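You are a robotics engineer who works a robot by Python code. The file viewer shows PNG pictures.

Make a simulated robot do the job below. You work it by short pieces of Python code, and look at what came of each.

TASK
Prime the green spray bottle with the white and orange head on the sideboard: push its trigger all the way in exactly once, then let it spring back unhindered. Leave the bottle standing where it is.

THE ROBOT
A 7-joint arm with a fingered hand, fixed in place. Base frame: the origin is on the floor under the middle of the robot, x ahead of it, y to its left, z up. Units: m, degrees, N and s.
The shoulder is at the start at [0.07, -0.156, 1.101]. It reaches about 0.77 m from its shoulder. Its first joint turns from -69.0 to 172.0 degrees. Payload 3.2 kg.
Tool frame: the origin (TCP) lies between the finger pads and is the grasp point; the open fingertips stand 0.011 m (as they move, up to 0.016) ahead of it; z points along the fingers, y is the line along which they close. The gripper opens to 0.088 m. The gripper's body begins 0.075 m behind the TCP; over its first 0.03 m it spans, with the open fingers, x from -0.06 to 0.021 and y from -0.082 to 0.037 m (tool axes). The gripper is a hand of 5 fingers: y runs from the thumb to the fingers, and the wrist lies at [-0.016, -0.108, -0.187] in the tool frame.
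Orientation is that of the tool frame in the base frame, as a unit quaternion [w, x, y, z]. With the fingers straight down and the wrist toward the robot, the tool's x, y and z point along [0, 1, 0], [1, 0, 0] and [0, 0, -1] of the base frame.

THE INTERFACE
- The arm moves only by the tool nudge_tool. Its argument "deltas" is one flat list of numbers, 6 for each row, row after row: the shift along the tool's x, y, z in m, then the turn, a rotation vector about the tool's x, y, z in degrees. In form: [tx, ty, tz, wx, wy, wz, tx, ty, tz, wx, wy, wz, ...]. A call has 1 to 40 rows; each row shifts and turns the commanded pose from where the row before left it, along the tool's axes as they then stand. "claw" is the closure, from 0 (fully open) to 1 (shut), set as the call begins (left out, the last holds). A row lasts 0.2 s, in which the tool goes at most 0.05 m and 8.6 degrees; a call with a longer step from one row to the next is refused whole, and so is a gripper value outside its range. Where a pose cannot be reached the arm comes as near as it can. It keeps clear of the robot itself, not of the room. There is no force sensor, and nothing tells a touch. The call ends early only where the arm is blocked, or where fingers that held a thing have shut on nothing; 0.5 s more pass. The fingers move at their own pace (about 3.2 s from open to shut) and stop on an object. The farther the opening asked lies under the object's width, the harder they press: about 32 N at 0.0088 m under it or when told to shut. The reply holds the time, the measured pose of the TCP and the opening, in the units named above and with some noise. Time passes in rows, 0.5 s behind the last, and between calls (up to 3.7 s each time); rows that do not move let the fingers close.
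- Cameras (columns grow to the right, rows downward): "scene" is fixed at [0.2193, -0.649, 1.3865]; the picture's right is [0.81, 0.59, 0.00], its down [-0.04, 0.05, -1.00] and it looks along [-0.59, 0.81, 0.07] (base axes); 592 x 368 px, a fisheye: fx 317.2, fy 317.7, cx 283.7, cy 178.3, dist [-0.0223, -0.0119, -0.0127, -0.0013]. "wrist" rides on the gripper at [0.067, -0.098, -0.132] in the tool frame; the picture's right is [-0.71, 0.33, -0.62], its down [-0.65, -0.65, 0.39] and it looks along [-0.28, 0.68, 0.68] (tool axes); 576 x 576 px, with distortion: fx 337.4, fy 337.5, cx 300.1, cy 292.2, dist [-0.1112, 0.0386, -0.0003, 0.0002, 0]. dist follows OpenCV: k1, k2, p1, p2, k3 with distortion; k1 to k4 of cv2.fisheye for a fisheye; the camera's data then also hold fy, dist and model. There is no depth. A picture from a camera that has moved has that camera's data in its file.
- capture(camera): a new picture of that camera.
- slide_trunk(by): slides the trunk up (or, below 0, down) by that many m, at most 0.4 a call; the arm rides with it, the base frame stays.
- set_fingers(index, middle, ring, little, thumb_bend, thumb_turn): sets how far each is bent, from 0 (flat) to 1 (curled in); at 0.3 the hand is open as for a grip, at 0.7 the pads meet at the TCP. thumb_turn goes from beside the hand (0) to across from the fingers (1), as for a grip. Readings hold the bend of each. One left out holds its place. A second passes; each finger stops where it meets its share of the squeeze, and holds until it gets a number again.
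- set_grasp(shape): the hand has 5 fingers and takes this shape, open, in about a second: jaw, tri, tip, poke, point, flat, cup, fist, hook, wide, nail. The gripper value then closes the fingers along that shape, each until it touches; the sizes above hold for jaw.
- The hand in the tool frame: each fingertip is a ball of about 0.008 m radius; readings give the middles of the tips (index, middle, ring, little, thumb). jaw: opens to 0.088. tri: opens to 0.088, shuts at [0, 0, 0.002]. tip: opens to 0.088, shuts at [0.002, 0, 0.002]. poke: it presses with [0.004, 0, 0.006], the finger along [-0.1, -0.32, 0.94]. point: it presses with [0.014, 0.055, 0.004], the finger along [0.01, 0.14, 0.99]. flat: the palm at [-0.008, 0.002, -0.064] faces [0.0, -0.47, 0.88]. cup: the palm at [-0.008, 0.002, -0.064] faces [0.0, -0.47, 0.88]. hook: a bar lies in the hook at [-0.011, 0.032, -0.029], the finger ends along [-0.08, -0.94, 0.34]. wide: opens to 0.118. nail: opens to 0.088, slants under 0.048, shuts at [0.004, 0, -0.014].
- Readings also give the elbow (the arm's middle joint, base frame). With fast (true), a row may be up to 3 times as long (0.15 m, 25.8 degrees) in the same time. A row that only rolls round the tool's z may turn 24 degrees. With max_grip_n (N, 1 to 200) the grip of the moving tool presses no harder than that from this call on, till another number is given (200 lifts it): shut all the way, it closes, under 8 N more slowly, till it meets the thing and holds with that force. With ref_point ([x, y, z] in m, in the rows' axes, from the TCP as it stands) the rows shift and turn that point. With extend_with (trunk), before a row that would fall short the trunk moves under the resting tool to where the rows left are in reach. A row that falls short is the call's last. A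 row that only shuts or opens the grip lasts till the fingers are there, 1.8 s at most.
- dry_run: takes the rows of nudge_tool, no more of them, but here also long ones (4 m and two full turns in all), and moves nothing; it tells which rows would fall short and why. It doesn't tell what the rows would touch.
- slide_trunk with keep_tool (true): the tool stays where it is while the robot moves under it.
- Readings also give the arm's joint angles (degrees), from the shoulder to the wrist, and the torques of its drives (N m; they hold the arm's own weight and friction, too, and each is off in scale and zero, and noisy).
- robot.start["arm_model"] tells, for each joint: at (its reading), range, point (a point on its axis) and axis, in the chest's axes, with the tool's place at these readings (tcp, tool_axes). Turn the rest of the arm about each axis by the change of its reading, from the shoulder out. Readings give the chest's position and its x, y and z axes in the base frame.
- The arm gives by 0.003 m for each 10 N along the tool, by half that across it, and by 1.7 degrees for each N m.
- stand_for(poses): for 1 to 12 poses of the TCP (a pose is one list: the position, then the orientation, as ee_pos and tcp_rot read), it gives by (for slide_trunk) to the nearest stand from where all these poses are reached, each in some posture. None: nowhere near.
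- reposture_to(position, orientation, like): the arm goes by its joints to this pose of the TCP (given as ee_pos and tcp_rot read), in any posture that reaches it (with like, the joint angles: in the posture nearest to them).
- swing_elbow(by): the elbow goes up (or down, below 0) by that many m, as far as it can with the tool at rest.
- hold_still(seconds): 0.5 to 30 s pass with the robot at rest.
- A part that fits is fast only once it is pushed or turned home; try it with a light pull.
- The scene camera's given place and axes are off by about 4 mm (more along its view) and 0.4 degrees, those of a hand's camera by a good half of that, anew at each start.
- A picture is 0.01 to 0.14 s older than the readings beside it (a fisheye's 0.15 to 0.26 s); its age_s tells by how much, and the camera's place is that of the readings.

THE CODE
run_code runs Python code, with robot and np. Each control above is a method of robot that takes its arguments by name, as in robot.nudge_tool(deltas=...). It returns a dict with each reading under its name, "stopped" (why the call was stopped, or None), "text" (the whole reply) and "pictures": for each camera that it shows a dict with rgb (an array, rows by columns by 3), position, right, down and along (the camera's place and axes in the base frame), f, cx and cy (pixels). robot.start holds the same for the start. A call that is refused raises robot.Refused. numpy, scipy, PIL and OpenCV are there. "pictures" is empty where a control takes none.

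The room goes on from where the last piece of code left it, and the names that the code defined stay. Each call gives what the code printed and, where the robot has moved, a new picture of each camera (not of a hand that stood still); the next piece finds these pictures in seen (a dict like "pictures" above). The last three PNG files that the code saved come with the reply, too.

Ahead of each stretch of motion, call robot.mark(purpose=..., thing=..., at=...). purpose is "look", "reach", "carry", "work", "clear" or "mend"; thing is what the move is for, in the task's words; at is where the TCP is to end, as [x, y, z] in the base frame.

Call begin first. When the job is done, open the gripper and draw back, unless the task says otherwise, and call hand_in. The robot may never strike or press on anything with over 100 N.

Request:
begin()

```text
The code runs in /workdir/runs/start0.
time_s: 0.0
ee_pos: [0.2637, -0.3696, 1.0186]
tcp_rot: [0.0, 0.707, 0.708, 0.001]
opening: 0.0877
shape: jaw
bend: [0.3, 0.3, 0.3, 0.3, 0.3, 0.98]
fingertips: [[0.0096, 0.0504, -0.0009], [-0.0101, 0.0518, 0.003], [-0.0275, 0.051, -0.0005], [-0.046, 0.047, -0.02], [0.0003, -0.0523, 0.0023]]
joint angles: [141.1, -19.3, -89.8, 135.5, -102.5, 83.7, 64.5]
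joint torques: [5.48, -2.15, -3.93, -4.3, 0.82, 0.34, -0.06]
elbow: [0.2252, -0.0993, 1.2902]
trunk travel left (down, up): [-0.727, 0.113]
chest position: [0.0002, -0.0013, 1.1007]
chest axes: [[1.0, 0.0004, -0.0001], [-0.0004, 1.0, 0.0013], [0.0001, -0.0013, 1.0]]
at 0 s; pictures: scene, wrist
```

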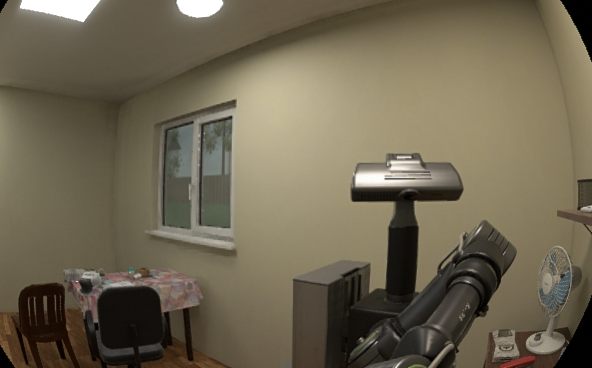

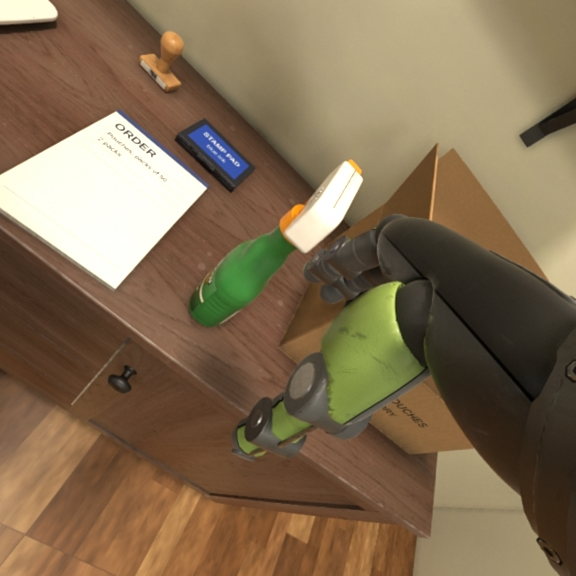

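```python
import json
s=robot.start
for k,v in s.items():
    if k not in('pictures','text'): print(k,v)
for c,p in s['pictures'].items():
    print(c,{k:v for k,v in p.items() if k!='rgb'})
from PIL import Image
im=Image.fromarray(s['pictures']['wrist']['rgb'])
im.crop((170,130,400,360)).resize((1150,1150),Image.LANCZOS).save('a.png')
im.resize((1152,1152),Image.LANCZOS).save('b.png')
```

```text
stopped None
time_s 0.0
ee_pos [0.2637, -0.3696, 1.0186]
tcp_rot [0.0, 0.707, 0.708, 0.001]
opening 0.0877
shape jaw
bend [0.3, 0.3, 0.3, 0.3, 0.3, 0.98]
fingertips [[0.0096, 0.0504, -0.0009], [-0.0101, 0.0518, 0.003], [-0.0275, 0.051, -0.0005], [-0.046, 0.047, -0.02], [0.0003, -0.0523, 0.0023]]
joint angles [141.1, -19.3, -89.8, 135.5, -102.5, 83.7, 64.5]
joint torques [5.48, -2.15, -3.93, -4.3, 0.82, 0.34, -0.06]
elbow [0.2252, -0.0993, 1.2902]
trunk travel left (down, up) [-0.727, 0.113]
chest position [0.0002, -0.0013, 1.1007]
chest axes [[1.0, 0.0004, -0.0001], [-0.0004, 1.0, 0.0013], [0.0001, -0.0013, 1.0]]
arm_model {'at': [141.08, -19.27, -89.77, 135.46, -102.54, 83.67, 64.5], 'range': [[-66.0, 170.0], [-23.0, 147.0], [-147.0, 147.0], [2.0, 144.0], [-164.0, 164.0], [-115.0, 115.0], [-172.0, 172.0]], 'point': [[0.0699, -0.0887, 0.0004], [0.0699, -0.1543, 0.0005], [0.1141, -0.1296, 0.0552], [0.2231, -0.0986, 0.1901], [0.2124, -0.1979, 0.1764], [0.1558, -0.3826, 0.1056], [0.1889, -0.3826, 0.0617]], 'axis': [[0.0, -1.0, 0.0013], [0.7781, -0.0008, -0.6281], [0.5929, 0.331, 0.7341], [0.7773, 0.003, -0.6291], [-0.275, -0.8978, -0.344], [0.7211, -0.4293, 0.5438], [0.6017, -0.001, -0.7987]], 'slides': [False, False, False, False, False, False, False], 'tcp': [0.2636, -0.3666, -0.0812], 'tool_axes': [[-0.0005, 1.0, -0.0017], [1.0, 0.0005, -0.0001], [-0.0001, -0.0017, -1.0]]}
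scene {'position': array([ 0.2193, -0.649 ,  1.3865]), 'right': array([0.8075, 0.5898, 0.    ]), 'down': array([-0.0386,  0.0528, -0.9979]), 'along': array([-0.5885,  0.8058,  0.0654]), 'f': 317.2, 'cx': 283.7, 'cy': 178.3, 'fy': 317.7, 'dist': array([-0.0223, -0.0119, -0.0127, -0.0013]), 'model': 'fisheye', 'age_s': 0.205}
wrist {'position': array([ 0.1676, -0.3014,  1.1493]), 'right': array([ 0.3322, -0.7081,  0.6231]), 'down': array([-0.6533, -0.6492, -0.3894]), 'along': array([ 0.6803, -0.2778, -0.6783]), 'f': 337.4, 'cx': 300.1, 'cy': 292.2, 'fy': 337.5, 'dist': array([-0.1112,  0.0386, -0.0003,  0.0002,  0.    ]), 'model': 'radial', 'age_s': 0.028}
at 0 s; pictures: a.png, b.png
```

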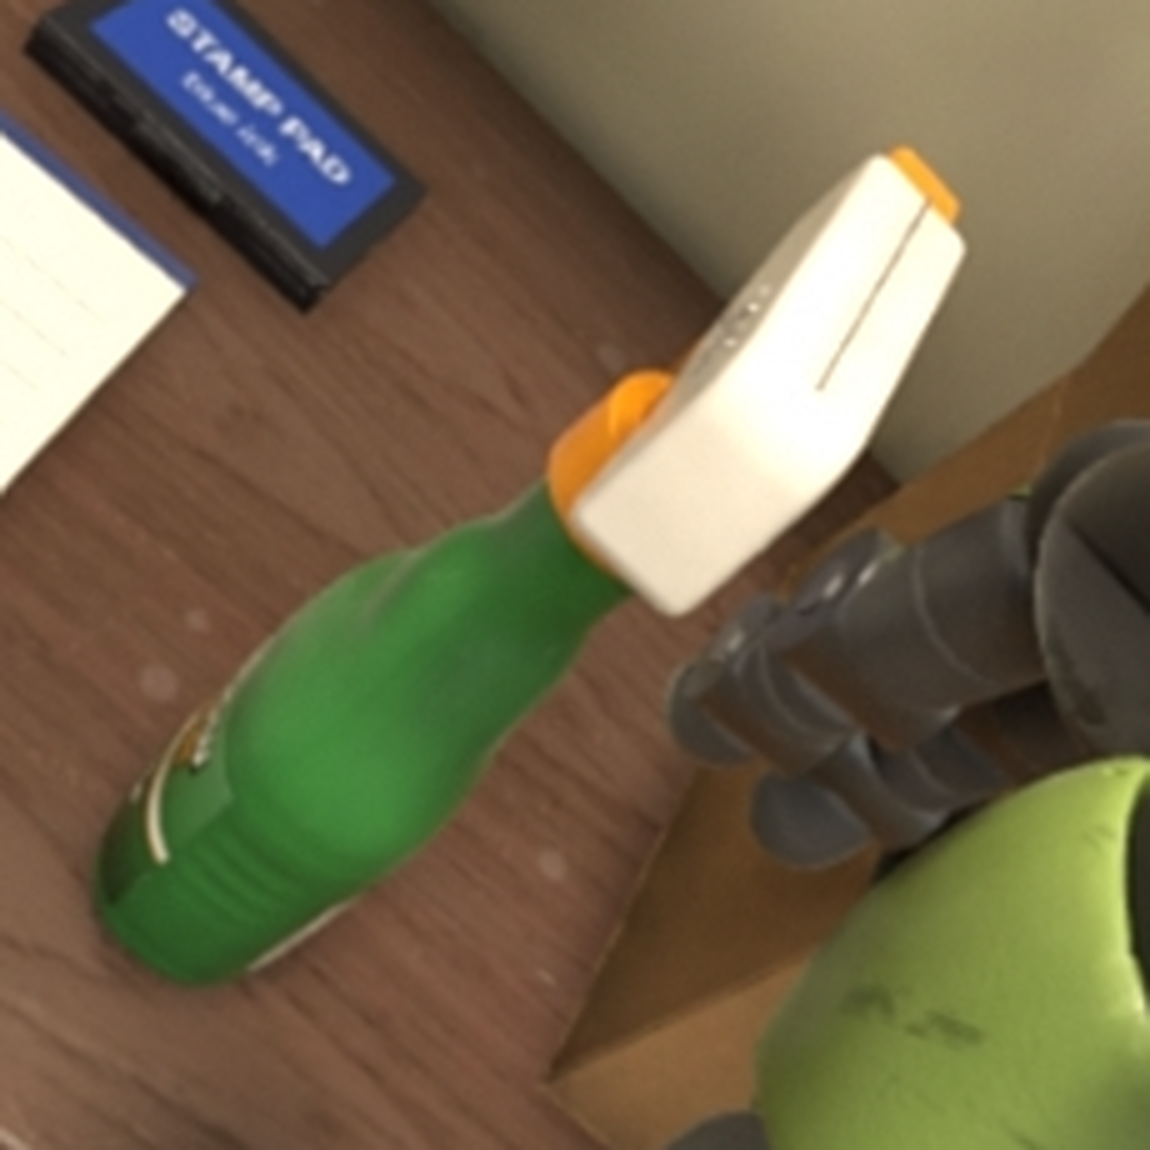

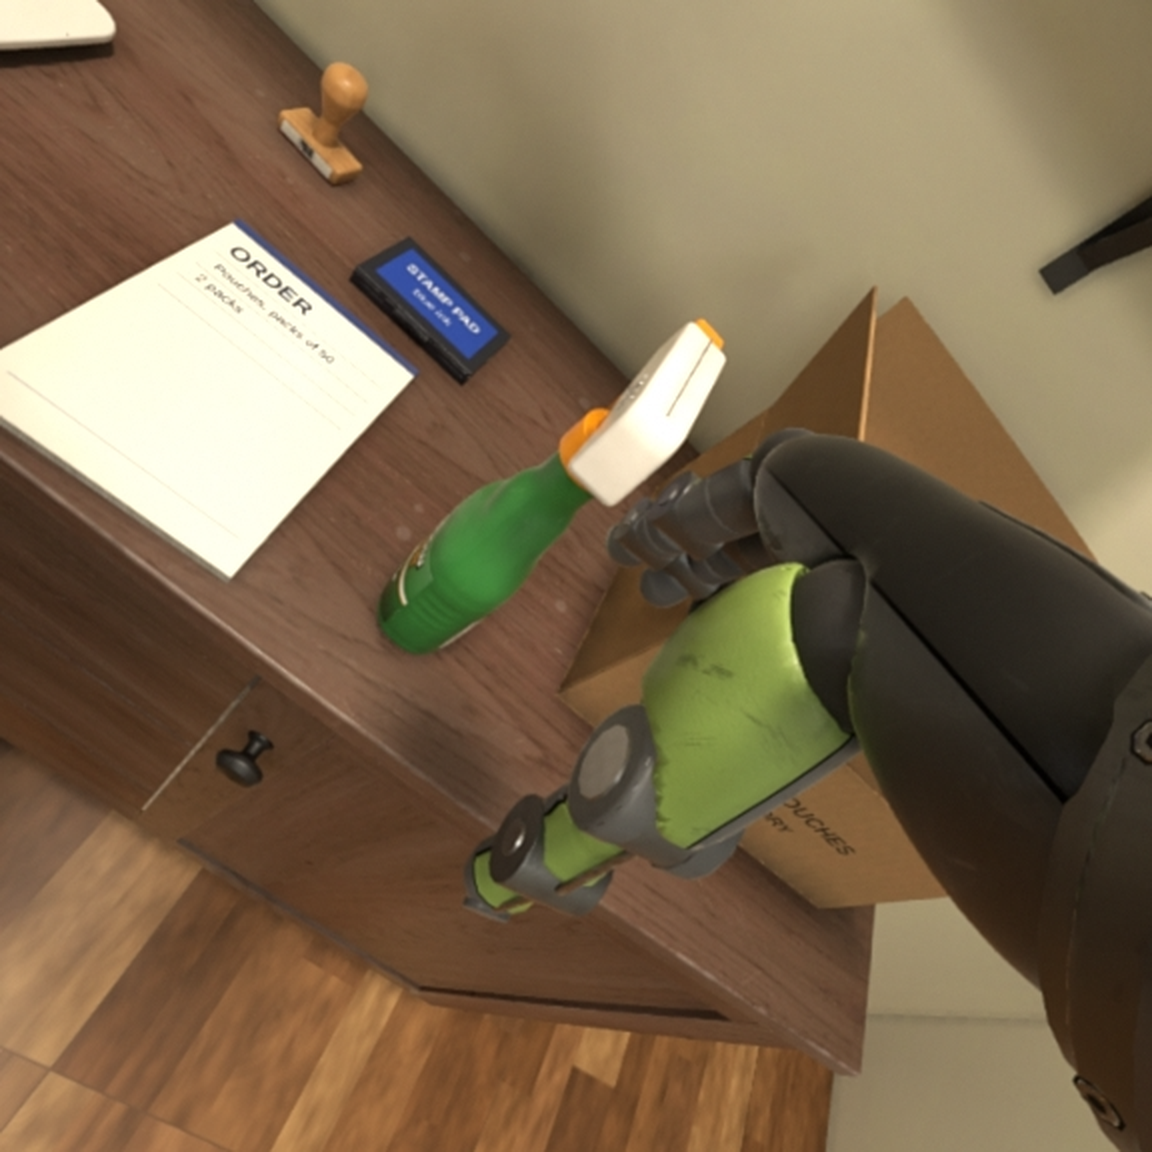

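```python
import cv2
from scipy.spatial.transform import Rotation as Rot, Slerp
np.set_printoptions(precision=4,suppress=True,linewidth=160)
def KD(p): return np.array([[p['f'],0,p['cx']],[0,p['fy'],p['cy']],[0,0,1.]]),np.array(p['dist'],float)
def RC(p): return np.array([p['right'],p['down'],p['along']]).T
def ray(p,uv):
    K,D=KD(p); a=np.array(uv,float).reshape(-1,1,2)
    if p['model']=='fisheye': n=cv2.fisheye.undistortPoints(a,K,D).reshape(-1,2)
    else: n=cv2.undistortPointsIter(a,K,D,None,None,(3,100,1e-9)).reshape(-1,2)
    d=np.c_[n,np.ones(len(n))]@RC(p).T
    d/=np.linalg.norm(d,axis=1)[:,None]
    return d if len(d)>1 else d[0]
def proj(p,X):
    K,D=KD(p); X=np.array(X,float).reshape(-1,3); c=(X-p['position'])@RC(p)
    if p['model']=='fisheye': u=cv2.fisheye.projectPoints(c.reshape(-1,1,3),np.zeros(3),np.zeros(3),K,D)[0]
    else: u=cv2.projectPoints(c.reshape(-1,1,3),np.zeros(3),np.zeros(3),K,D)[0]
    u=u.reshape(-1,2)
    return u if len(u)>1 else u[0]
def atz(p,uv,z):
    d=ray(p,uv); return p['position']+d*(z-p['position'][2])/d[2]
def virt(p,along,f=500,size=(1000,1000),up=(0,0,1)):
    a=np.array(along,float);a/=np.linalg.norm(a); r=np.cross(a,up); r/=np.linalg.norm(r); d=np.cross(a,r)
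    W,H=size; xs,ys=np.meshgrid(np.arange(W),np.arange(H))
    dirs=((xs-W/2)/f)[...,None]*r+((ys-H/2)/f)[...,None]*d+a
    c=dirs.reshape(-1,3)@RC(p)
    x=c[:,0]/c[:,2]; y=c[:,1]/c[:,2]; r2=x*x+y*y
    if p['model']=='fisheye':
        rr=np.sqrt(r2); th=np.arctan(rr); k=p['dist']; s=th*(1+k[0]*th**2+k[1]*th**4+k[2]*th**6+k[3]*th**8)/np.maximum(rr,1e-9); xd=x*s; yd=y*s
    else:
        k1,k2,p1,p2,k3=p['dist']; s=1+k1*r2+k2*r2*r2
        xd=x*s+2*p1*x*y+p2*(r2+2*x*x); yd=y*s+p1*(r2+2*y*y)+2*p2*x*y
    u=xd*p['f']+p['cx']; v=yd*p['fy']+p['cy']; u[c[:,2]<0.05]=-100
    img=cv2.remap(p['rgb'],u.reshape(H,W).astype(np.float32),v.reshape(H,W).astype(np.float32),cv2.INTER_CUBIC)
    return dict(rgb=img,position=p['position'],right=r,down=d,along=a,f=f,fy=f,cx=W/2,cy=H/2,dist=np.zeros(5),model='radial')
P0=s['pictures']['wrist']; S0=s['pictures']['scene']
v=virt(P0,P0['along'],f=400); Image.fromarray(v['rgb']).save('a.png')
for z in (0.7,0.75,0.8,0.85):
    print(z)
    for n,uv in dict(base=(207,322),edge1=(0,222),edge2=(240,408),corner=(430,535),boxc=(281,346),boxc2=(411,453),pad1=(118,111),pad2=(207,186),pad3=(115,288),pad4=(0,178),back1=(130,0),back2=(347,226)).items():
        print('  ',n,atz(P0,uv,z))
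for n,uv in dict(noz=(355,166),back=(295,242),neck=(290,218)).items(): print(n,ray(P0,uv),[atz(P0,uv,z) for z in (0.95,1.0,1.05)])
Image.fromarray(S0['rgb']).crop((440,150,592,368)).resize((760,1090),Image.LANCZOS).save('b.png')
```

```text
0.7
   base [ 0.4359 -0.3716  0.7   ]
   edge1 [ 0.3597 -0.0949  0.7   ]
   edge2 [ 0.3577 -0.4837  0.7   ]
   corner [ 0.3639 -0.9658  0.7   ]
   boxc [ 0.4901 -0.4991  0.7   ]
   boxc2 [ 0.4888 -0.8744  0.7   ]
   pad1 [ 0.6437 -0.0273  0.7   ]
   pad2 [ 0.6586 -0.2215  0.7   ]
   pad3 [ 0.3866 -0.2437  0.7   ]
   pad4 [ 0.4049 -0.048   0.7   ]
   back1 [0.9315 0.1921 0.7   ]
   back2 [ 0.9151 -0.5187  0.7   ]
0.75
   base [ 0.4061 -0.3637  0.75  ]
   edge1 [ 0.3383 -0.1179  0.75  ]
   edge2 [ 0.3365 -0.4634  0.75  ]
   corner [ 0.3421 -0.8918  0.75  ]
   boxc [ 0.4542 -0.4771  0.75  ]
   boxc2 [ 0.4531 -0.8106  0.75  ]
   pad1 [ 0.5907 -0.0578  0.75  ]
   pad2 [ 0.604  -0.2304  0.75  ]
   pad3 [ 0.3622 -0.2501  0.75  ]
   pad4 [ 0.3785 -0.0762  0.75  ]
   back1 [0.8465 0.1372 0.75  ]
   back2 [ 0.832  -0.4945  0.75  ]
0.8
   base [ 0.3762 -0.3559  0.8   ]
   edge1 [ 0.317  -0.1409  0.8   ]
   edge2 [ 0.3154 -0.4431  0.8   ]
   corner [ 0.3202 -0.8179  0.8   ]
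   boxc [ 0.4183 -0.4551  0.8   ]
   boxc2 [ 0.4173 -0.7468  0.8   ]
   pad1 [ 0.5377 -0.0883  0.8   ]
   pad2 [ 0.5493 -0.2393  0.8   ]
   pad3 [ 0.3379 -0.2565  0.8   ]
   pad4 [ 0.3521 -0.1044  0.8   ]
   back1 [0.7615 0.0822 0.8   ]
   back2 [ 0.7488 -0.4703  0.8   ]
0.85
   base [ 0.3464 -0.3481  0.85  ]
   edge1 [ 0.2956 -0.1639  0.85  ]
   edge2 [ 0.2942 -0.4228  0.85  ]
   corner [ 0.2984 -0.744   0.85  ]
   boxc [ 0.3824 -0.4331  0.85  ]
   boxc2 [ 0.3816 -0.6831  0.85  ]
   pad1 [ 0.4847 -0.1188  0.85  ]
   pad2 [ 0.4947 -0.2482  0.85  ]
   pad3 [ 0.3135 -0.263   0.85  ]
   pad4 [ 0.3257 -0.1326  0.85  ]
   back1 [0.6764 0.0273 0.85  ]
   back2 [ 0.6656 -0.4461  0.85  ]
noz [ 0.9088 -0.1367 -0.3943] [array([ 0.627 , -0.3705,  0.95  ]), array([ 0.5117, -0.3532,  1.    ]), array([ 0.3965, -0.3358,  1.05  ])]
back [ 0.7641 -0.1684 -0.6227] [array([ 0.4122, -0.3553,  0.95  ]), array([ 0.3508, -0.3418,  1.    ]), array([ 0.2894, -0.3283,  1.05  ])]
neck [ 0.7951 -0.1103 -0.5963] [array([ 0.4333, -0.3383,  0.95  ]), array([ 0.3667, -0.329 ,  1.    ]), array([ 0.3   , -0.3198,  1.05  ])]
at 0 s; pictures: a.png, b.png
```

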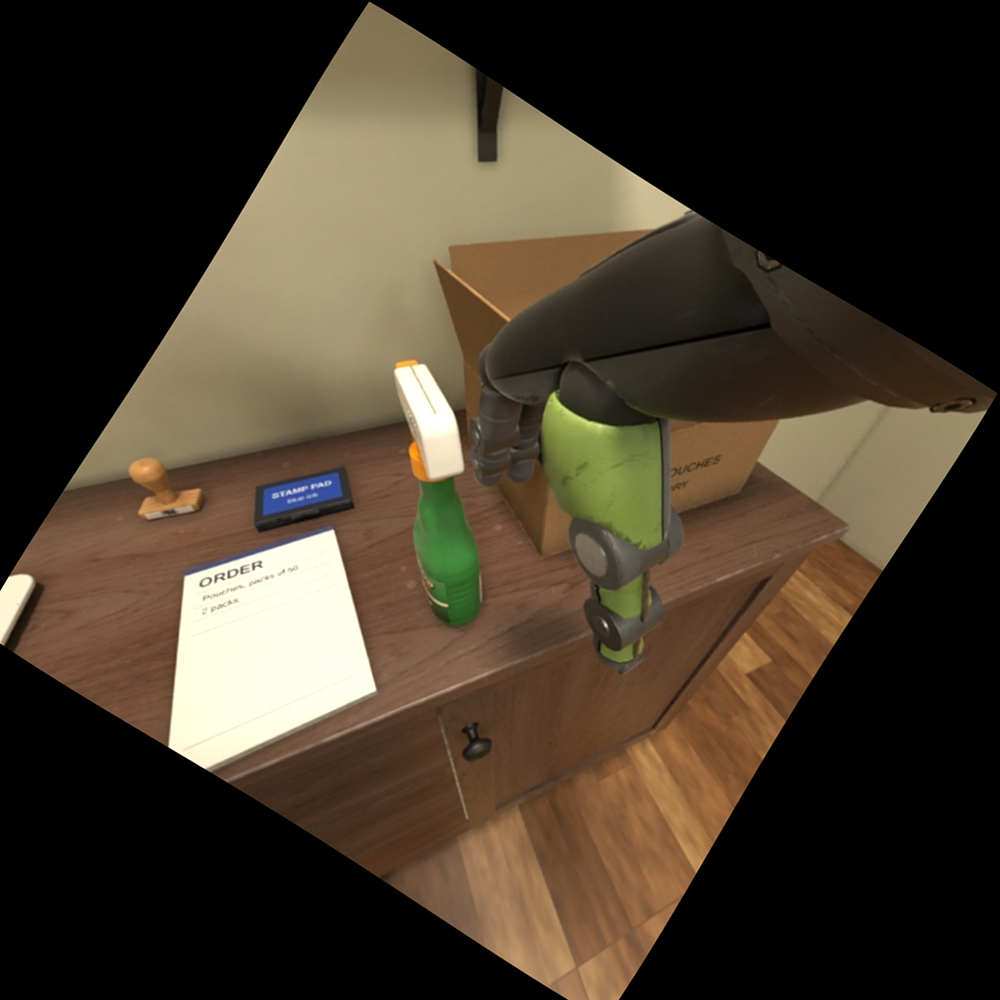

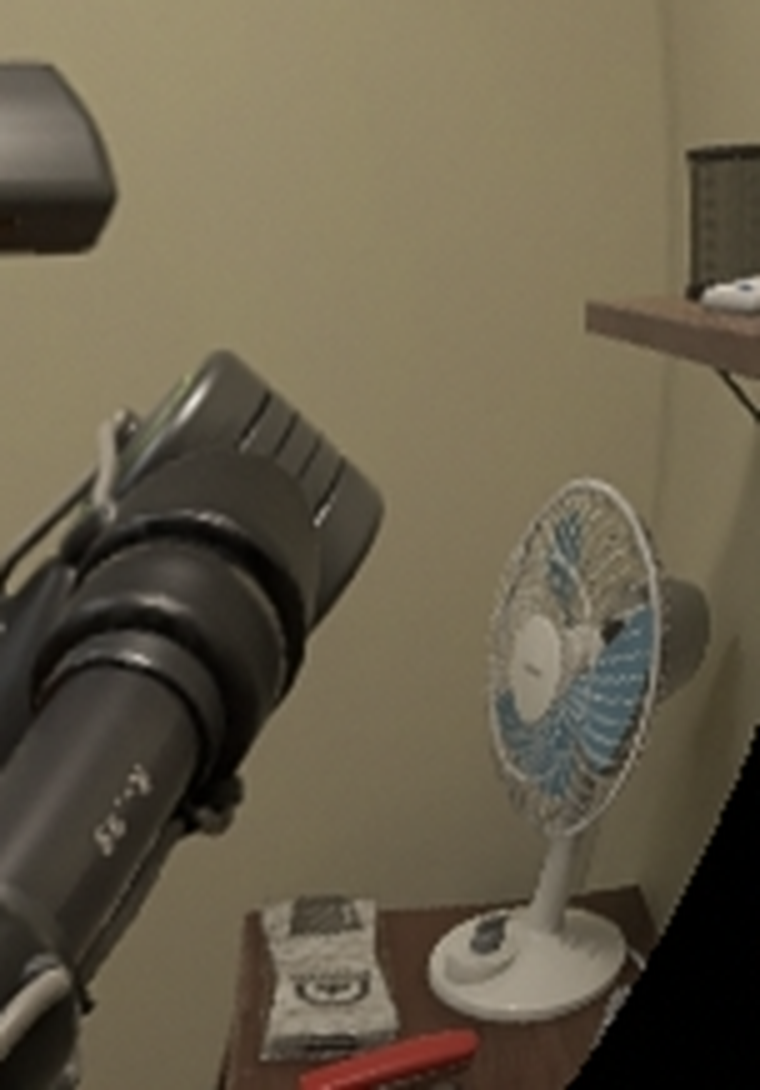

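```python
for z in (0.65,0.7,0.75,0.8,0.85):
    print(z,atz(S0,(489.2,332),z),atz(S0,(484.4,365),z),atz(S0,(567.6,327),z),'| wrist',atz(P0,(0,222),z),atz(P0,(130,0),z))
print(robot.start['text'])
print([m for m in dir(robot) if not m.startswith('_')])
```

```text
0.65 [0.3363 1.0532 0.65  ] [0.3262 0.6652 0.65  ] [0.8794 1.0357 0.65  ] | wrist [ 0.3811 -0.0719  0.65  ] [1.0165 0.247  0.65  ]
0.7 [0.3283 0.9376 0.7   ] [0.319 0.576 0.7  ] [0.8346 0.9213 0.7   ] | wrist [ 0.3597 -0.0949  0.7   ] [0.9315 0.1921 0.7   ]
0.75 [0.3204 0.8221 0.75  ] [0.3117 0.4868 0.75  ] [0.7898 0.8069 0.75  ] | wrist [ 0.3383 -0.1179  0.75  ] [0.8465 0.1372 0.75  ]
0.8 [0.3124 0.7065 0.8   ] [0.3045 0.3976 0.8   ] [0.7449 0.6925 0.8   ] | wrist [ 0.317  -0.1409  0.8   ] [0.7615 0.0822 0.8   ]
0.85 [0.3045 0.591  0.85  ] [0.2972 0.3083 0.85  ] [0.7001 0.5782 0.85  ] | wrist [ 0.2956 -0.1639  0.85  ] [0.6764 0.0273 0.85  ]
time_s: 0.0
ee_pos: [0.2637, -0.3696, 1.0186]
tcp_rot: [0.0, 0.707, 0.708, 0.001]
opening: 0.0877
shape: jaw
bend: [0.3, 0.3, 0.3, 0.3, 0.3, 0.98]
fingertips: [[0.0096, 0.0504, -0.0009], [-0.0101, 0.0518, 0.003], [-0.0275, 0.051, -0.0005], [-0.046, 0.047, -0.02], [0.0003, -0.0523, 0.0023]]
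joint angles: [141.1, -19.3, -89.8, 135.5, -102.5, 83.7, 64.5]
joint torques: [5.48, -2.15, -3.93, -4.3, 0.82, 0.34, -0.06]
elbow: [0.2252, -0.0993, 1.2902]
trunk travel left (down, up): [-0.727, 0.113]
chest position: [0.0002, -0.0013, 1.1007]
chest axes: [[1.0, 0.0004, -0.0001], [-0.0004, 1.0, 0.0013], [0.0001, -0.0013, 1.0]]
['Refused', 'start']
at 0 s; pictures: none, as the robot has not moved
```

```python
print(atz(P0,(281,346),0.8),atz(P0,(310,283),0.8))
def aty(p,uv,y):
    d=ray(p,uv); return p['position']+d*(y-p['position'][1])/d[1]
def atx(p,uv,x):
    d=ray(p,uv); return p['position']+d*(x-p['position'][0])/d[0]
for n,uv in dict(hinge=(384,204),flaptop=(437.5,143.5),flapedge=(431,220),backflap=(453,149),sil=(325,249)).items():
    print(n,[atx(P0,uv,x) for x in (0.42,0.5,0.6,0.65)])
def q2R(q): return Rot.from_quat([q[1],q[2],q[3],q[0]])
def R2q(R): q=R.as_quat(); return [q[3],q[0],q[1],q[2]]
Rside=Rot.from_matrix(np.array([[0,0,1],[1,0,0],[0,1,0]]).T)
def rows_between(poses):
    out=[]
    for (p0,R0),(p1,R1) in zip(poses[:-1],poses[1:]):
        out+=list(R0.inv().apply(np.array(p1)-np.array(p0)))+list((R0.inv()*R1).as_rotvec(degrees=True))
    return [float(x) for x in out]
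cur=(np.array(s['ee_pos']),q2R(s['tcp_rot']))
r=robot.dry_run(deltas=rows_between([cur,([0.30,-0.44,1.0],Rside),([0.41,-0.35,0.97],Rside)]))
print(r['text'])
print(robot.stand_for(poses=[[0.30,-0.44,1.0]+R2q(Rside),[0.41,-0.35,0.97]+R2q(Rside)])['text'])
```

```text
[ 0.4183 -0.4551  0.8   ] [ 0.5483 -0.4525  0.8   ]
hinge [array([ 0.42  , -0.378 ,  1.0367]), array([ 0.5   , -0.4022,  1.001 ]), array([ 0.6   , -0.4326,  0.9564]), array([ 0.65  , -0.4478,  0.9341])]
flaptop [array([ 0.42  , -0.3646,  1.0959]), array([ 0.5   , -0.3846,  1.079 ]), array([ 0.6   , -0.4096,  1.0578]), array([ 0.65  , -0.4222,  1.0473])]
flapedge [array([ 0.42  , -0.4115,  1.0577]), array([ 0.5   , -0.4464,  1.0287]), array([ 0.6   , -0.4901,  0.9924]), array([ 0.65  , -0.5119,  0.9743])]
backflap [array([ 0.42  , -0.3743,  1.1016]), array([ 0.5   , -0.3974,  1.0865]), array([ 0.6   , -0.4263,  1.0676]), array([ 0.65  , -0.4408,  1.0582])]
sil [array([ 0.42  , -0.3804,  0.963 ]), array([ 0.5   , -0.4055,  0.9039]), array([ 0.6   , -0.4368,  0.8301]), array([ 0.65  , -0.4524,  0.7932])]
every row is in reach
fingertips at the last pose, as now bent (base frame): [[0.46, -0.35, 0.979], [0.462, -0.346, 0.96], [0.461, -0.35, 0.942], [0.457, -0.369, 0.924], [0.357, -0.347, 0.97]]
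by: -0.1
at 0 s; pictures: scene, wrist
```

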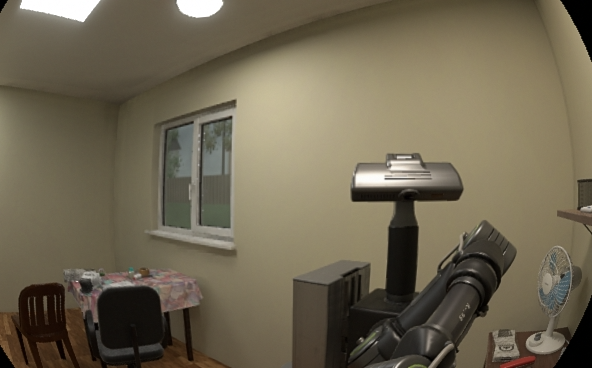

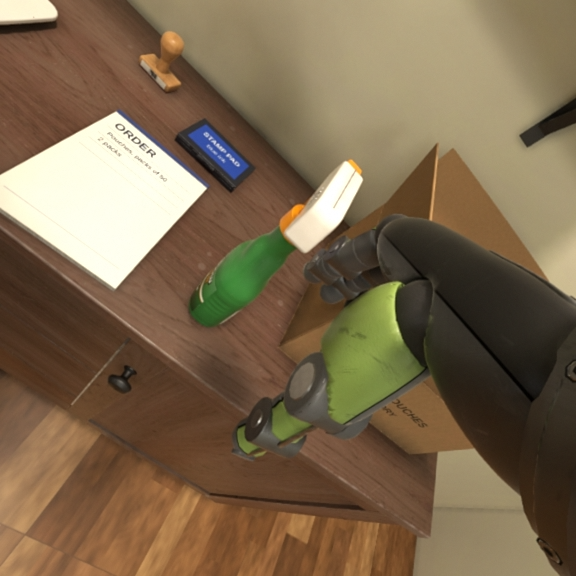

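```python
def draw(p,polys,name,scale=2,crop=None):
    im=cv2.resize(p['rgb'],None,fx=scale,fy=scale,interpolation=cv2.INTER_CUBIC)
    for X,col in polys:
        u=np.atleast_2d(proj(p,X)); u=((u+0.5)*scale-0.5)
        if len(u)==1: cv2.circle(im,tuple(int(round(a)) for a in u[0]),3,col,-1)
        else: cv2.polylines(im,[np.round(u*16).astype(np.int32)],False,col,1,cv2.LINE_AA,4)
    if crop: im=im[crop[1]*scale:crop[3]*scale,crop[0]*scale:crop[2]*scale]
    Image.fromarray(im).save(name)
def seg(*pts,n=12):
    pts=np.array(pts,float); return np.vstack([np.linspace(a,b,n) for a,b in zip(pts[:-1],pts[1:])])
pl=[]
for a,col in ((0,(255,0,0)),(30,(0,255,0)),(60,(0,0,255)),(90,(255,255,0))):
    x=0.418-0.116*np.sin(np.radians(a)); z=0.934+0.116*np.cos(np.radians(a))
    pl.append((seg((0.418,-0.455,0.934),(x,-0.455,z),(x,-0.747,z),(0.418,-0.747,0.934),(0.418,-0.455,0.934)),col))
draw(P0,pl,'a.png')
def Ryaw(yaw,pitch=0,roll=0):
    # side grip; yaw about base z, pitch about tool y (fingers tilt down), roll about tool z
    return Rot.from_euler('z',yaw,degrees=True)*Rside*Rot.from_euler('y',-pitch,degrees=True)*Rot.from_euler('z',roll,degrees=True)
def path(a,b,n,via=None):
    t=np.linspace(0,1,n+1); u=0.5*t+0.5*(3*t*t-2*t**3)
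    sl=Slerp([0,1],Rot.concatenate([a[1],b[1]]))
    p0,p1=np.array(a[0]),np.array(b[0]); c=(p0+p1)/2 if via is None else np.array(via)
    return [((1-x)**2*p0+2*x*(1-x)*c+x*x*p1,sl(min(x,1))) for x in u]
print(Ryaw(0,20).as_matrix())
for tgt in (([0.26,-0.42,1.0],Ryaw(0)),([0.26,-0.42,1.0],Ryaw(-15)),([0.27,-0.41,1.0],Ryaw(0,20))):
    print(robot.dry_run(deltas=rows_between(path(cur,tgt,16)))['text'])
```

```text
[[ 0.      1.      0.    ]
 [ 0.342   0.      0.9397]
 [ 0.9397  0.     -0.342 ]]
every row is in reach
fingertips at the last pose, as now bent (base frame): [[0.31, -0.42, 1.01], [0.312, -0.416, 0.991], [0.311, -0.42, 0.973], [0.307, -0.439, 0.955], [0.207, -0.417, 1.001]]
every row is in reach
fingertips at the last pose, as now bent (base frame): [[0.308, -0.432, 1.01], [0.311, -0.429, 0.991], [0.309, -0.433, 0.973], [0.3, -0.45, 0.955], [0.209, -0.403, 1.001]]
every row is in reach
fingertips at the last pose, as now bent (base frame): [[0.32, -0.407, 1.009], [0.322, -0.409, 0.99], [0.321, -0.419, 0.974], [0.317, -0.443, 0.964], [0.217, -0.407, 1.0]]
at 0 s; pictures: scene, wrist, a.png
```

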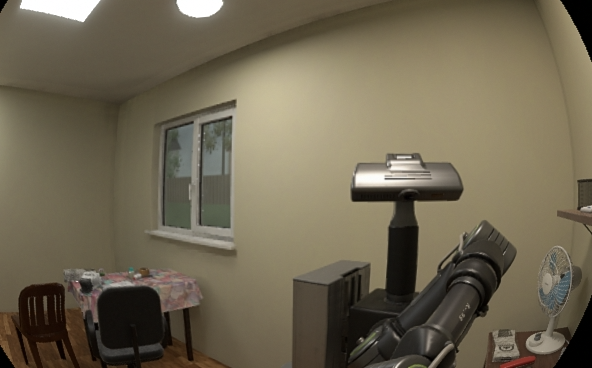

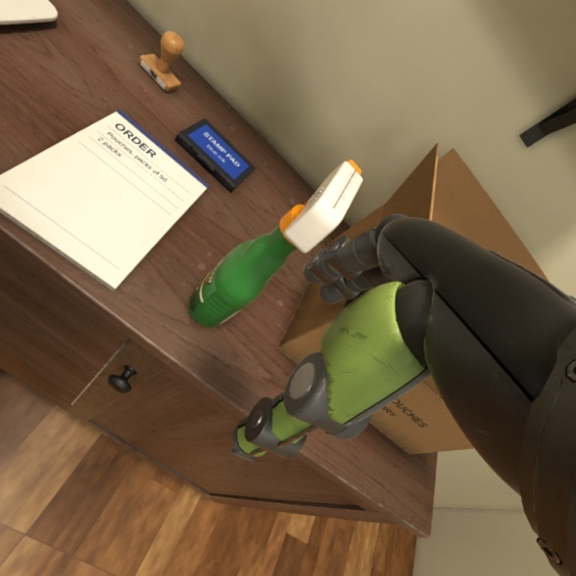

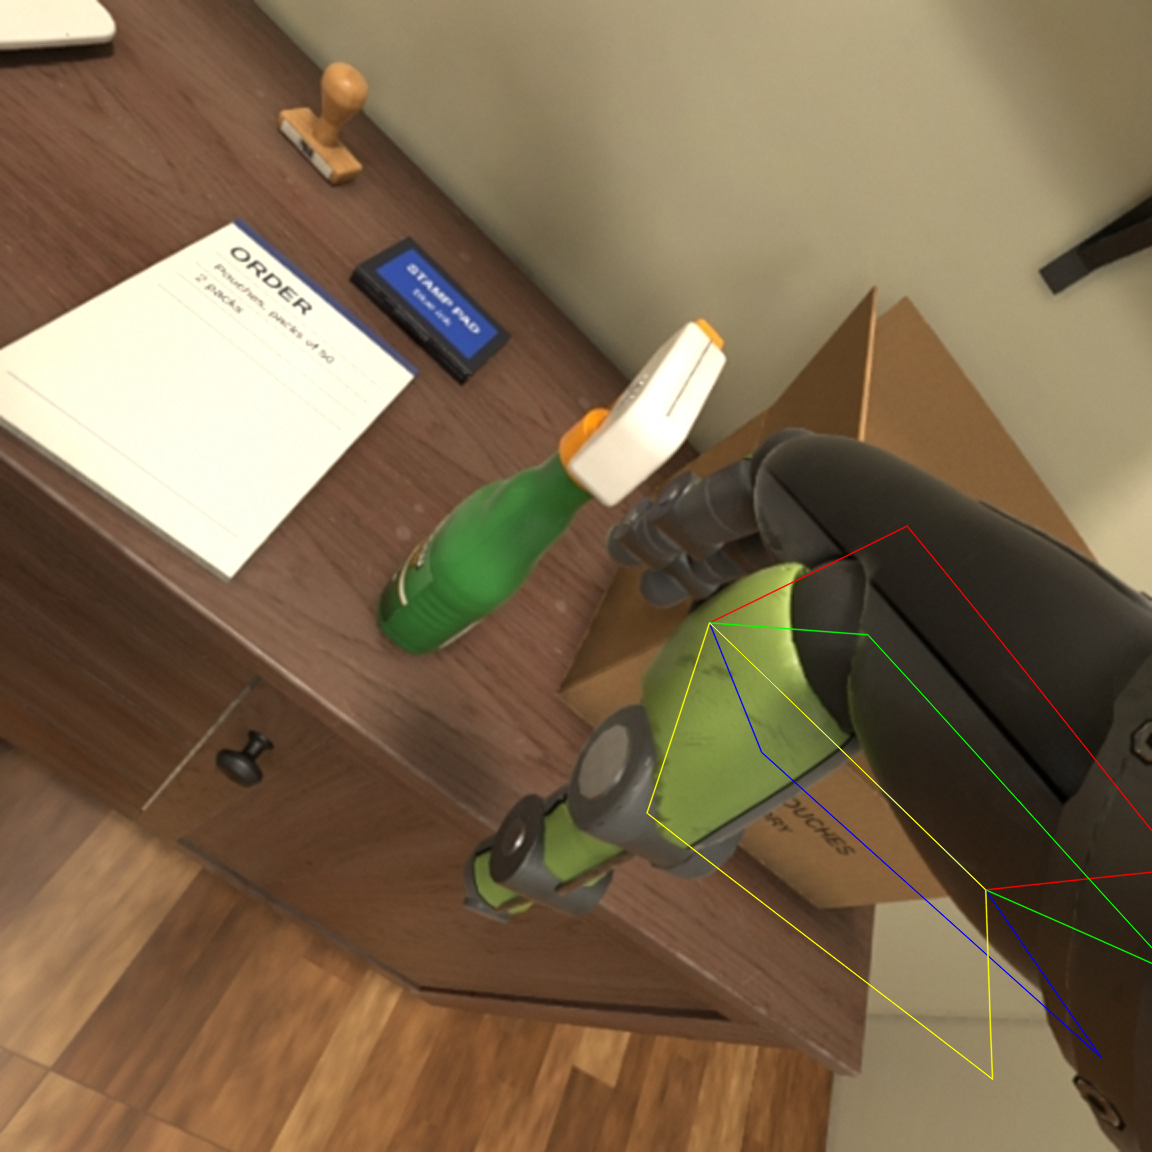

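```python
CMD=(np.array([0.2637,-0.3696,1.0186]),q2R([0.0,0.707,0.708,0.001]))
def go(tgt,n,via=None,**kw):
    global CMD,last
    ps=path(CMD,(np.array(tgt[0],float),tgt[1]),n,via)
    last=robot.nudge_tool(deltas=rows_between(ps),**kw)
    CMD=ps[-1]; print(last['text']); return last
tgt=([0.27,-0.415,0.99],Ryaw(-5))
robot.mark(purpose="reach",thing="green spray bottle",at=tgt[0])
r=go(tgt,16)
```

```text
time_s: 4.7
ee_pos: [0.2684, -0.4134, 0.9924]
tcp_rot: [-0.478, 0.522, 0.478, 0.521]
opening: 0.0877
shape: jaw
bend: [0.3, 0.3, 0.3, 0.3, 0.3, 0.98]
fingertips: [[0.0096, 0.0504, -0.0009], [-0.0101, 0.0518, 0.003], [-0.0275, 0.051, -0.0005], [-0.0444, 0.0464, -0.0197], [0.0003, -0.0523, 0.0023]]
joint angles: [154.7, 57.7, -67.9, 81.3, -117.4, 115.6, 119.3]
joint torques: [2.95, -9.89, 0.15, -3.63, 0.65, 0.94, -0.13]
elbow: [0.1291, -0.3815, 1.1996]
joints allow a turn about the tool's z of: [70.0, -10.0]
trunk travel left (down, up): [-0.727, 0.113]
chest position: [-0.0014, -0.0013, 1.1009]
chest axes: [[1.0, 0.0, 0.0002], [0.0, 1.0, 0.0021], [-0.0002, -0.0021, 1.0]]
at 5 s; pictures: scene, wrist
```

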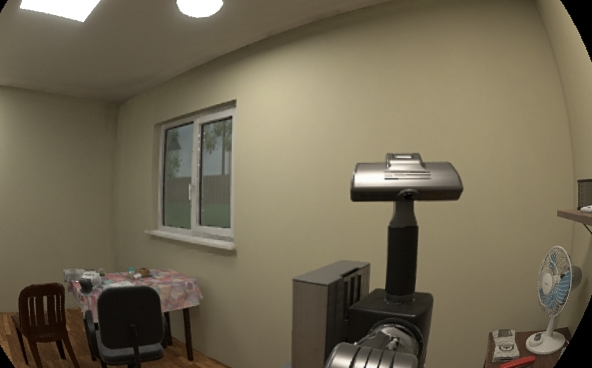

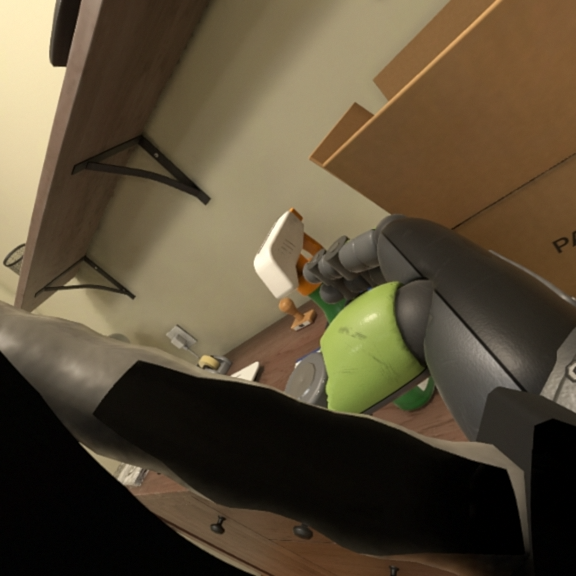

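```python
P1=seen['wrist']; print({k:v for k,v in P1.items() if k!='rgb'})
Image.fromarray(virt(P1,P1['along'],f=400)['rgb']).save('a.png')
V1=virt(P1,np.array([0.41,-0.35,0.98])-P1['position'],f=2200); Image.fromarray(V1['rgb']).save('b.png')
V0=virt(P0,np.array([0.41,-0.35,0.98])-P0['position'],f=2200); Image.fromarray(V0['rgb']).save('c.png')
```

```text
{'position': array([ 0.1593, -0.5354,  1.0576]), 'right': array([ 0.2762, -0.6516, -0.7065]), 'down': array([-0.6172,  0.4432, -0.6501]), 'along': array([ 0.7368,  0.6156, -0.2797]), 'f': 337.4, 'cx': 300.1, 'cy': 292.2, 'fy': 337.5, 'dist': array([-0.1112,  0.0386, -0.0003,  0.0002,  0.    ]), 'model': 'radial', 'age_s': 0.024}
at 5 s; pictures: a.png, b.png, c.png
```

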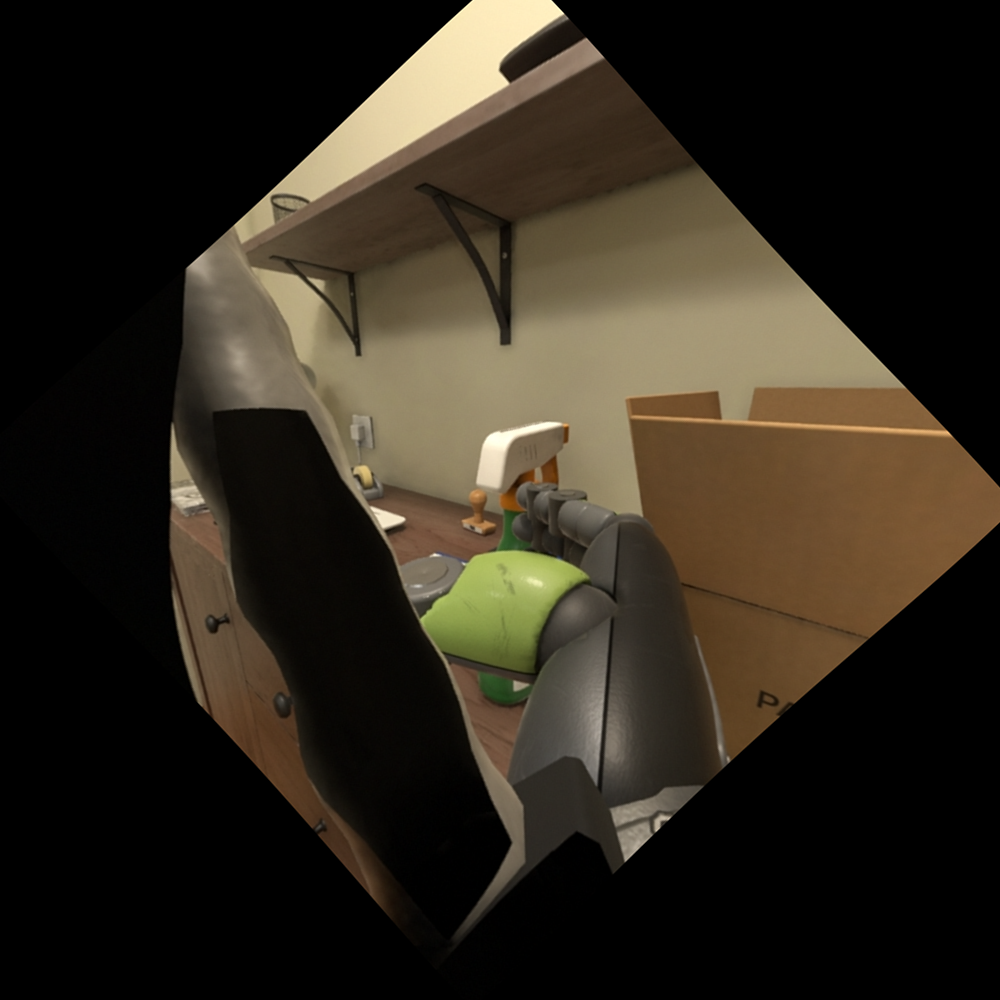

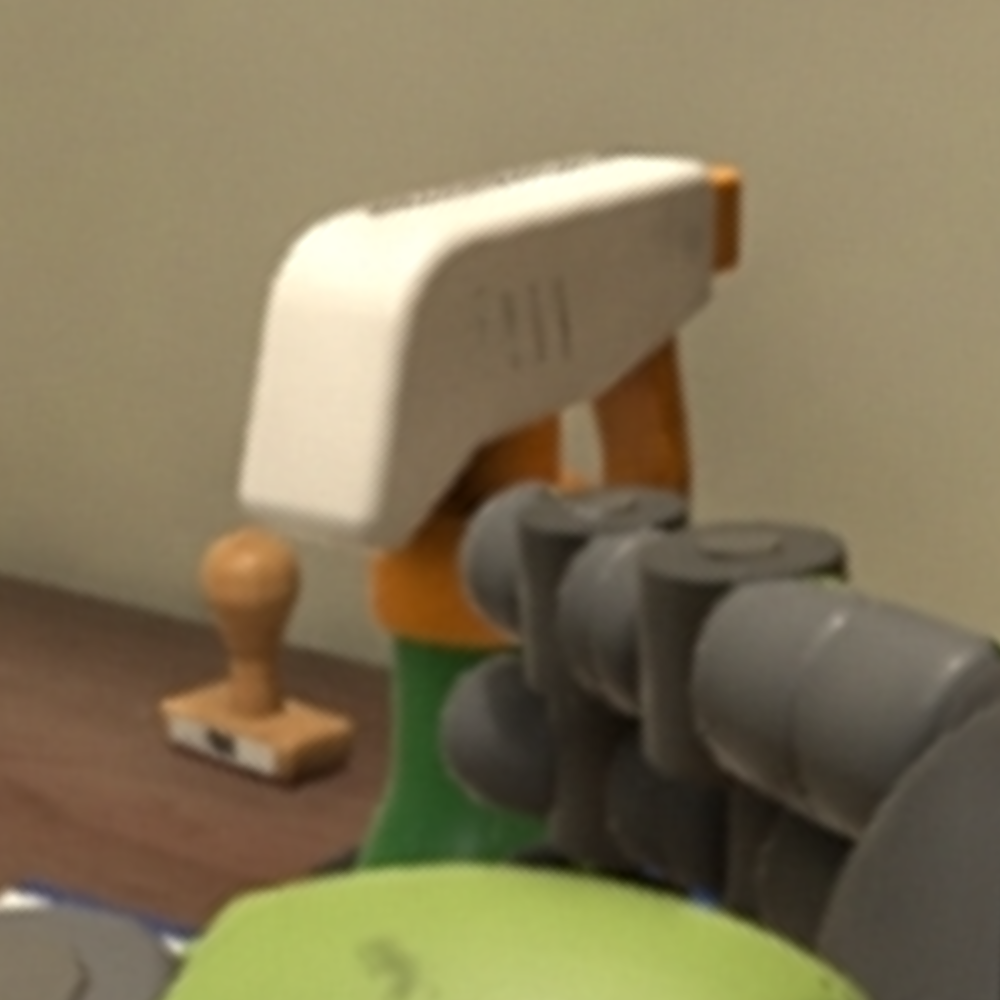

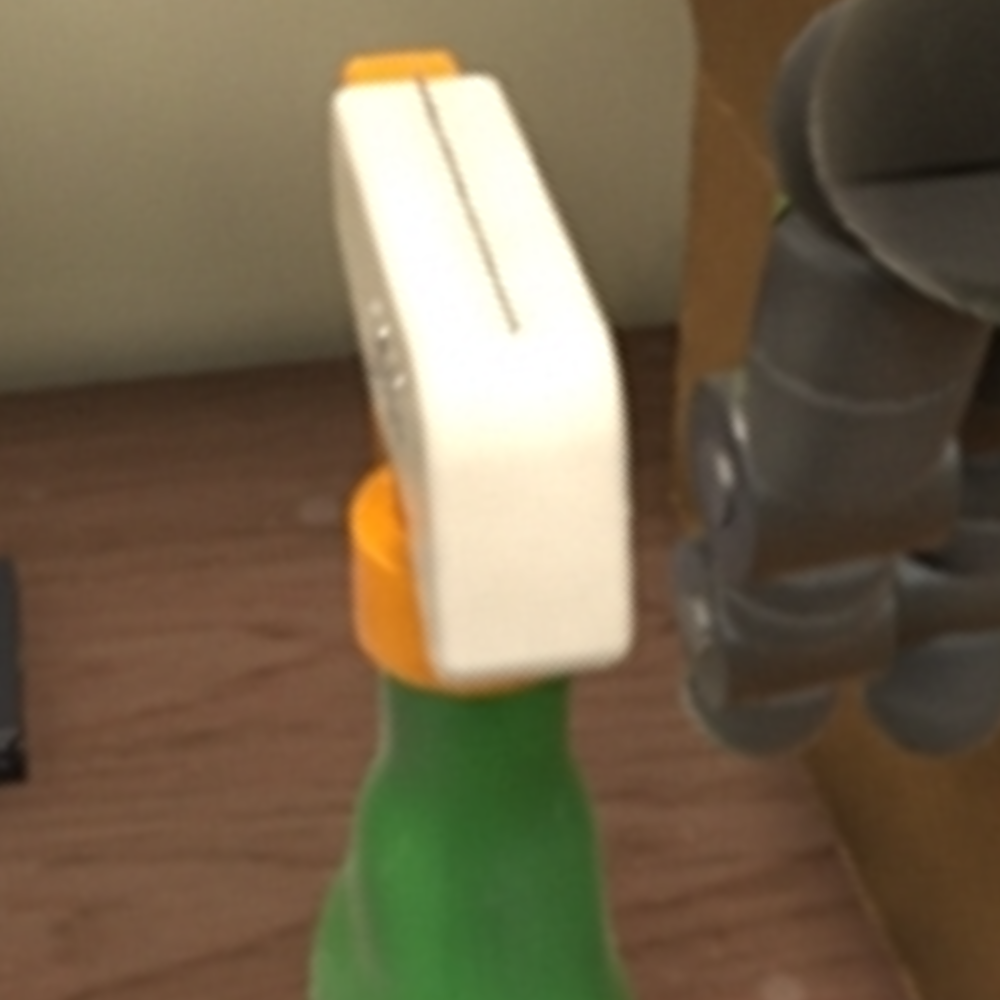

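```python
def tri(*obs):
    A=np.zeros((3,3));b=np.zeros(3);L=[]
    for p,uv in obs:
        d=ray(p,uv);M=np.eye(3)-np.outer(d,d);A+=M;b+=M@p['position'];L.append((M,p['position']))
    X=np.linalg.solve(A,b); return X,[round(float(np.linalg.norm(M@(X-c))),4) for M,c in L]
for n,a,b in (('seam',(517,332),(369,213)),('noz',(449,52),(739,168)),('rl',(441,672),(243,503)),('rr',(628,658),(372,535)),('frontR',(495,78),(708,172))):
    print(n,tri((V0,a),(V1,b)))
print('stamp',tri((P0,(172,43)),(P1,(286,305))))
print('flap far',tri((P0,(437.5,143.5)),(P1,(355.5,102.5))))
print('bracket',tri((P0,(524,141)),(P1,(208,202))))
print('left flap near',aty(P1,(309.5,158.5),-0.422),aty(P1,(309.5,158.5),-0.425))
for y in (-0.45,-0.455,-0.46): print('front flap corner',aty(P1,(323,165.5),y))
print('hinge',atx(P1,(455,227),0.418),atx(P1,(575,153),0.418))
Image.fromarray(P1['rgb']).resize((1152,1152),Image.LANCZOS).save('a.png')
```

```text
seam (array([ 0.3836, -0.347 ,  1.023 ]), [0.0012, 0.0012])
noz (array([ 0.4672, -0.3544,  1.0226]), [0.0017, 0.0017])
rl (array([ 0.3707, -0.3351,  0.9845]), [0.0009, 0.0009])
rr (array([ 0.3702, -0.3581,  0.9836]), [0.001, 0.001])
frontR (array([ 0.4522, -0.358 ,  1.0239]), [0.001, 0.001])
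stamp (array([ 0.6663, -0.0574,  0.8575]), [0.0016, 0.0016])
flap far (array([ 0.6627, -0.426 ,  1.0464]), [0.002, 0.002])
bracket (array([ 0.3636, -0.3723,  1.1107]), [0.0304, 0.0304])
left flap near [ 0.4284 -0.422   1.0474] [ 0.4213 -0.425   1.0476]
front flap corner [ 0.37   -0.45    1.0405]
front flap corner [ 0.3577 -0.455   1.0415]
front flap corner [ 0.3453 -0.46    1.0425]
hinge [ 0.418  -0.4777  0.9311] [ 0.418  -0.5668  0.9315]
at 5 s; pictures: a.png
```

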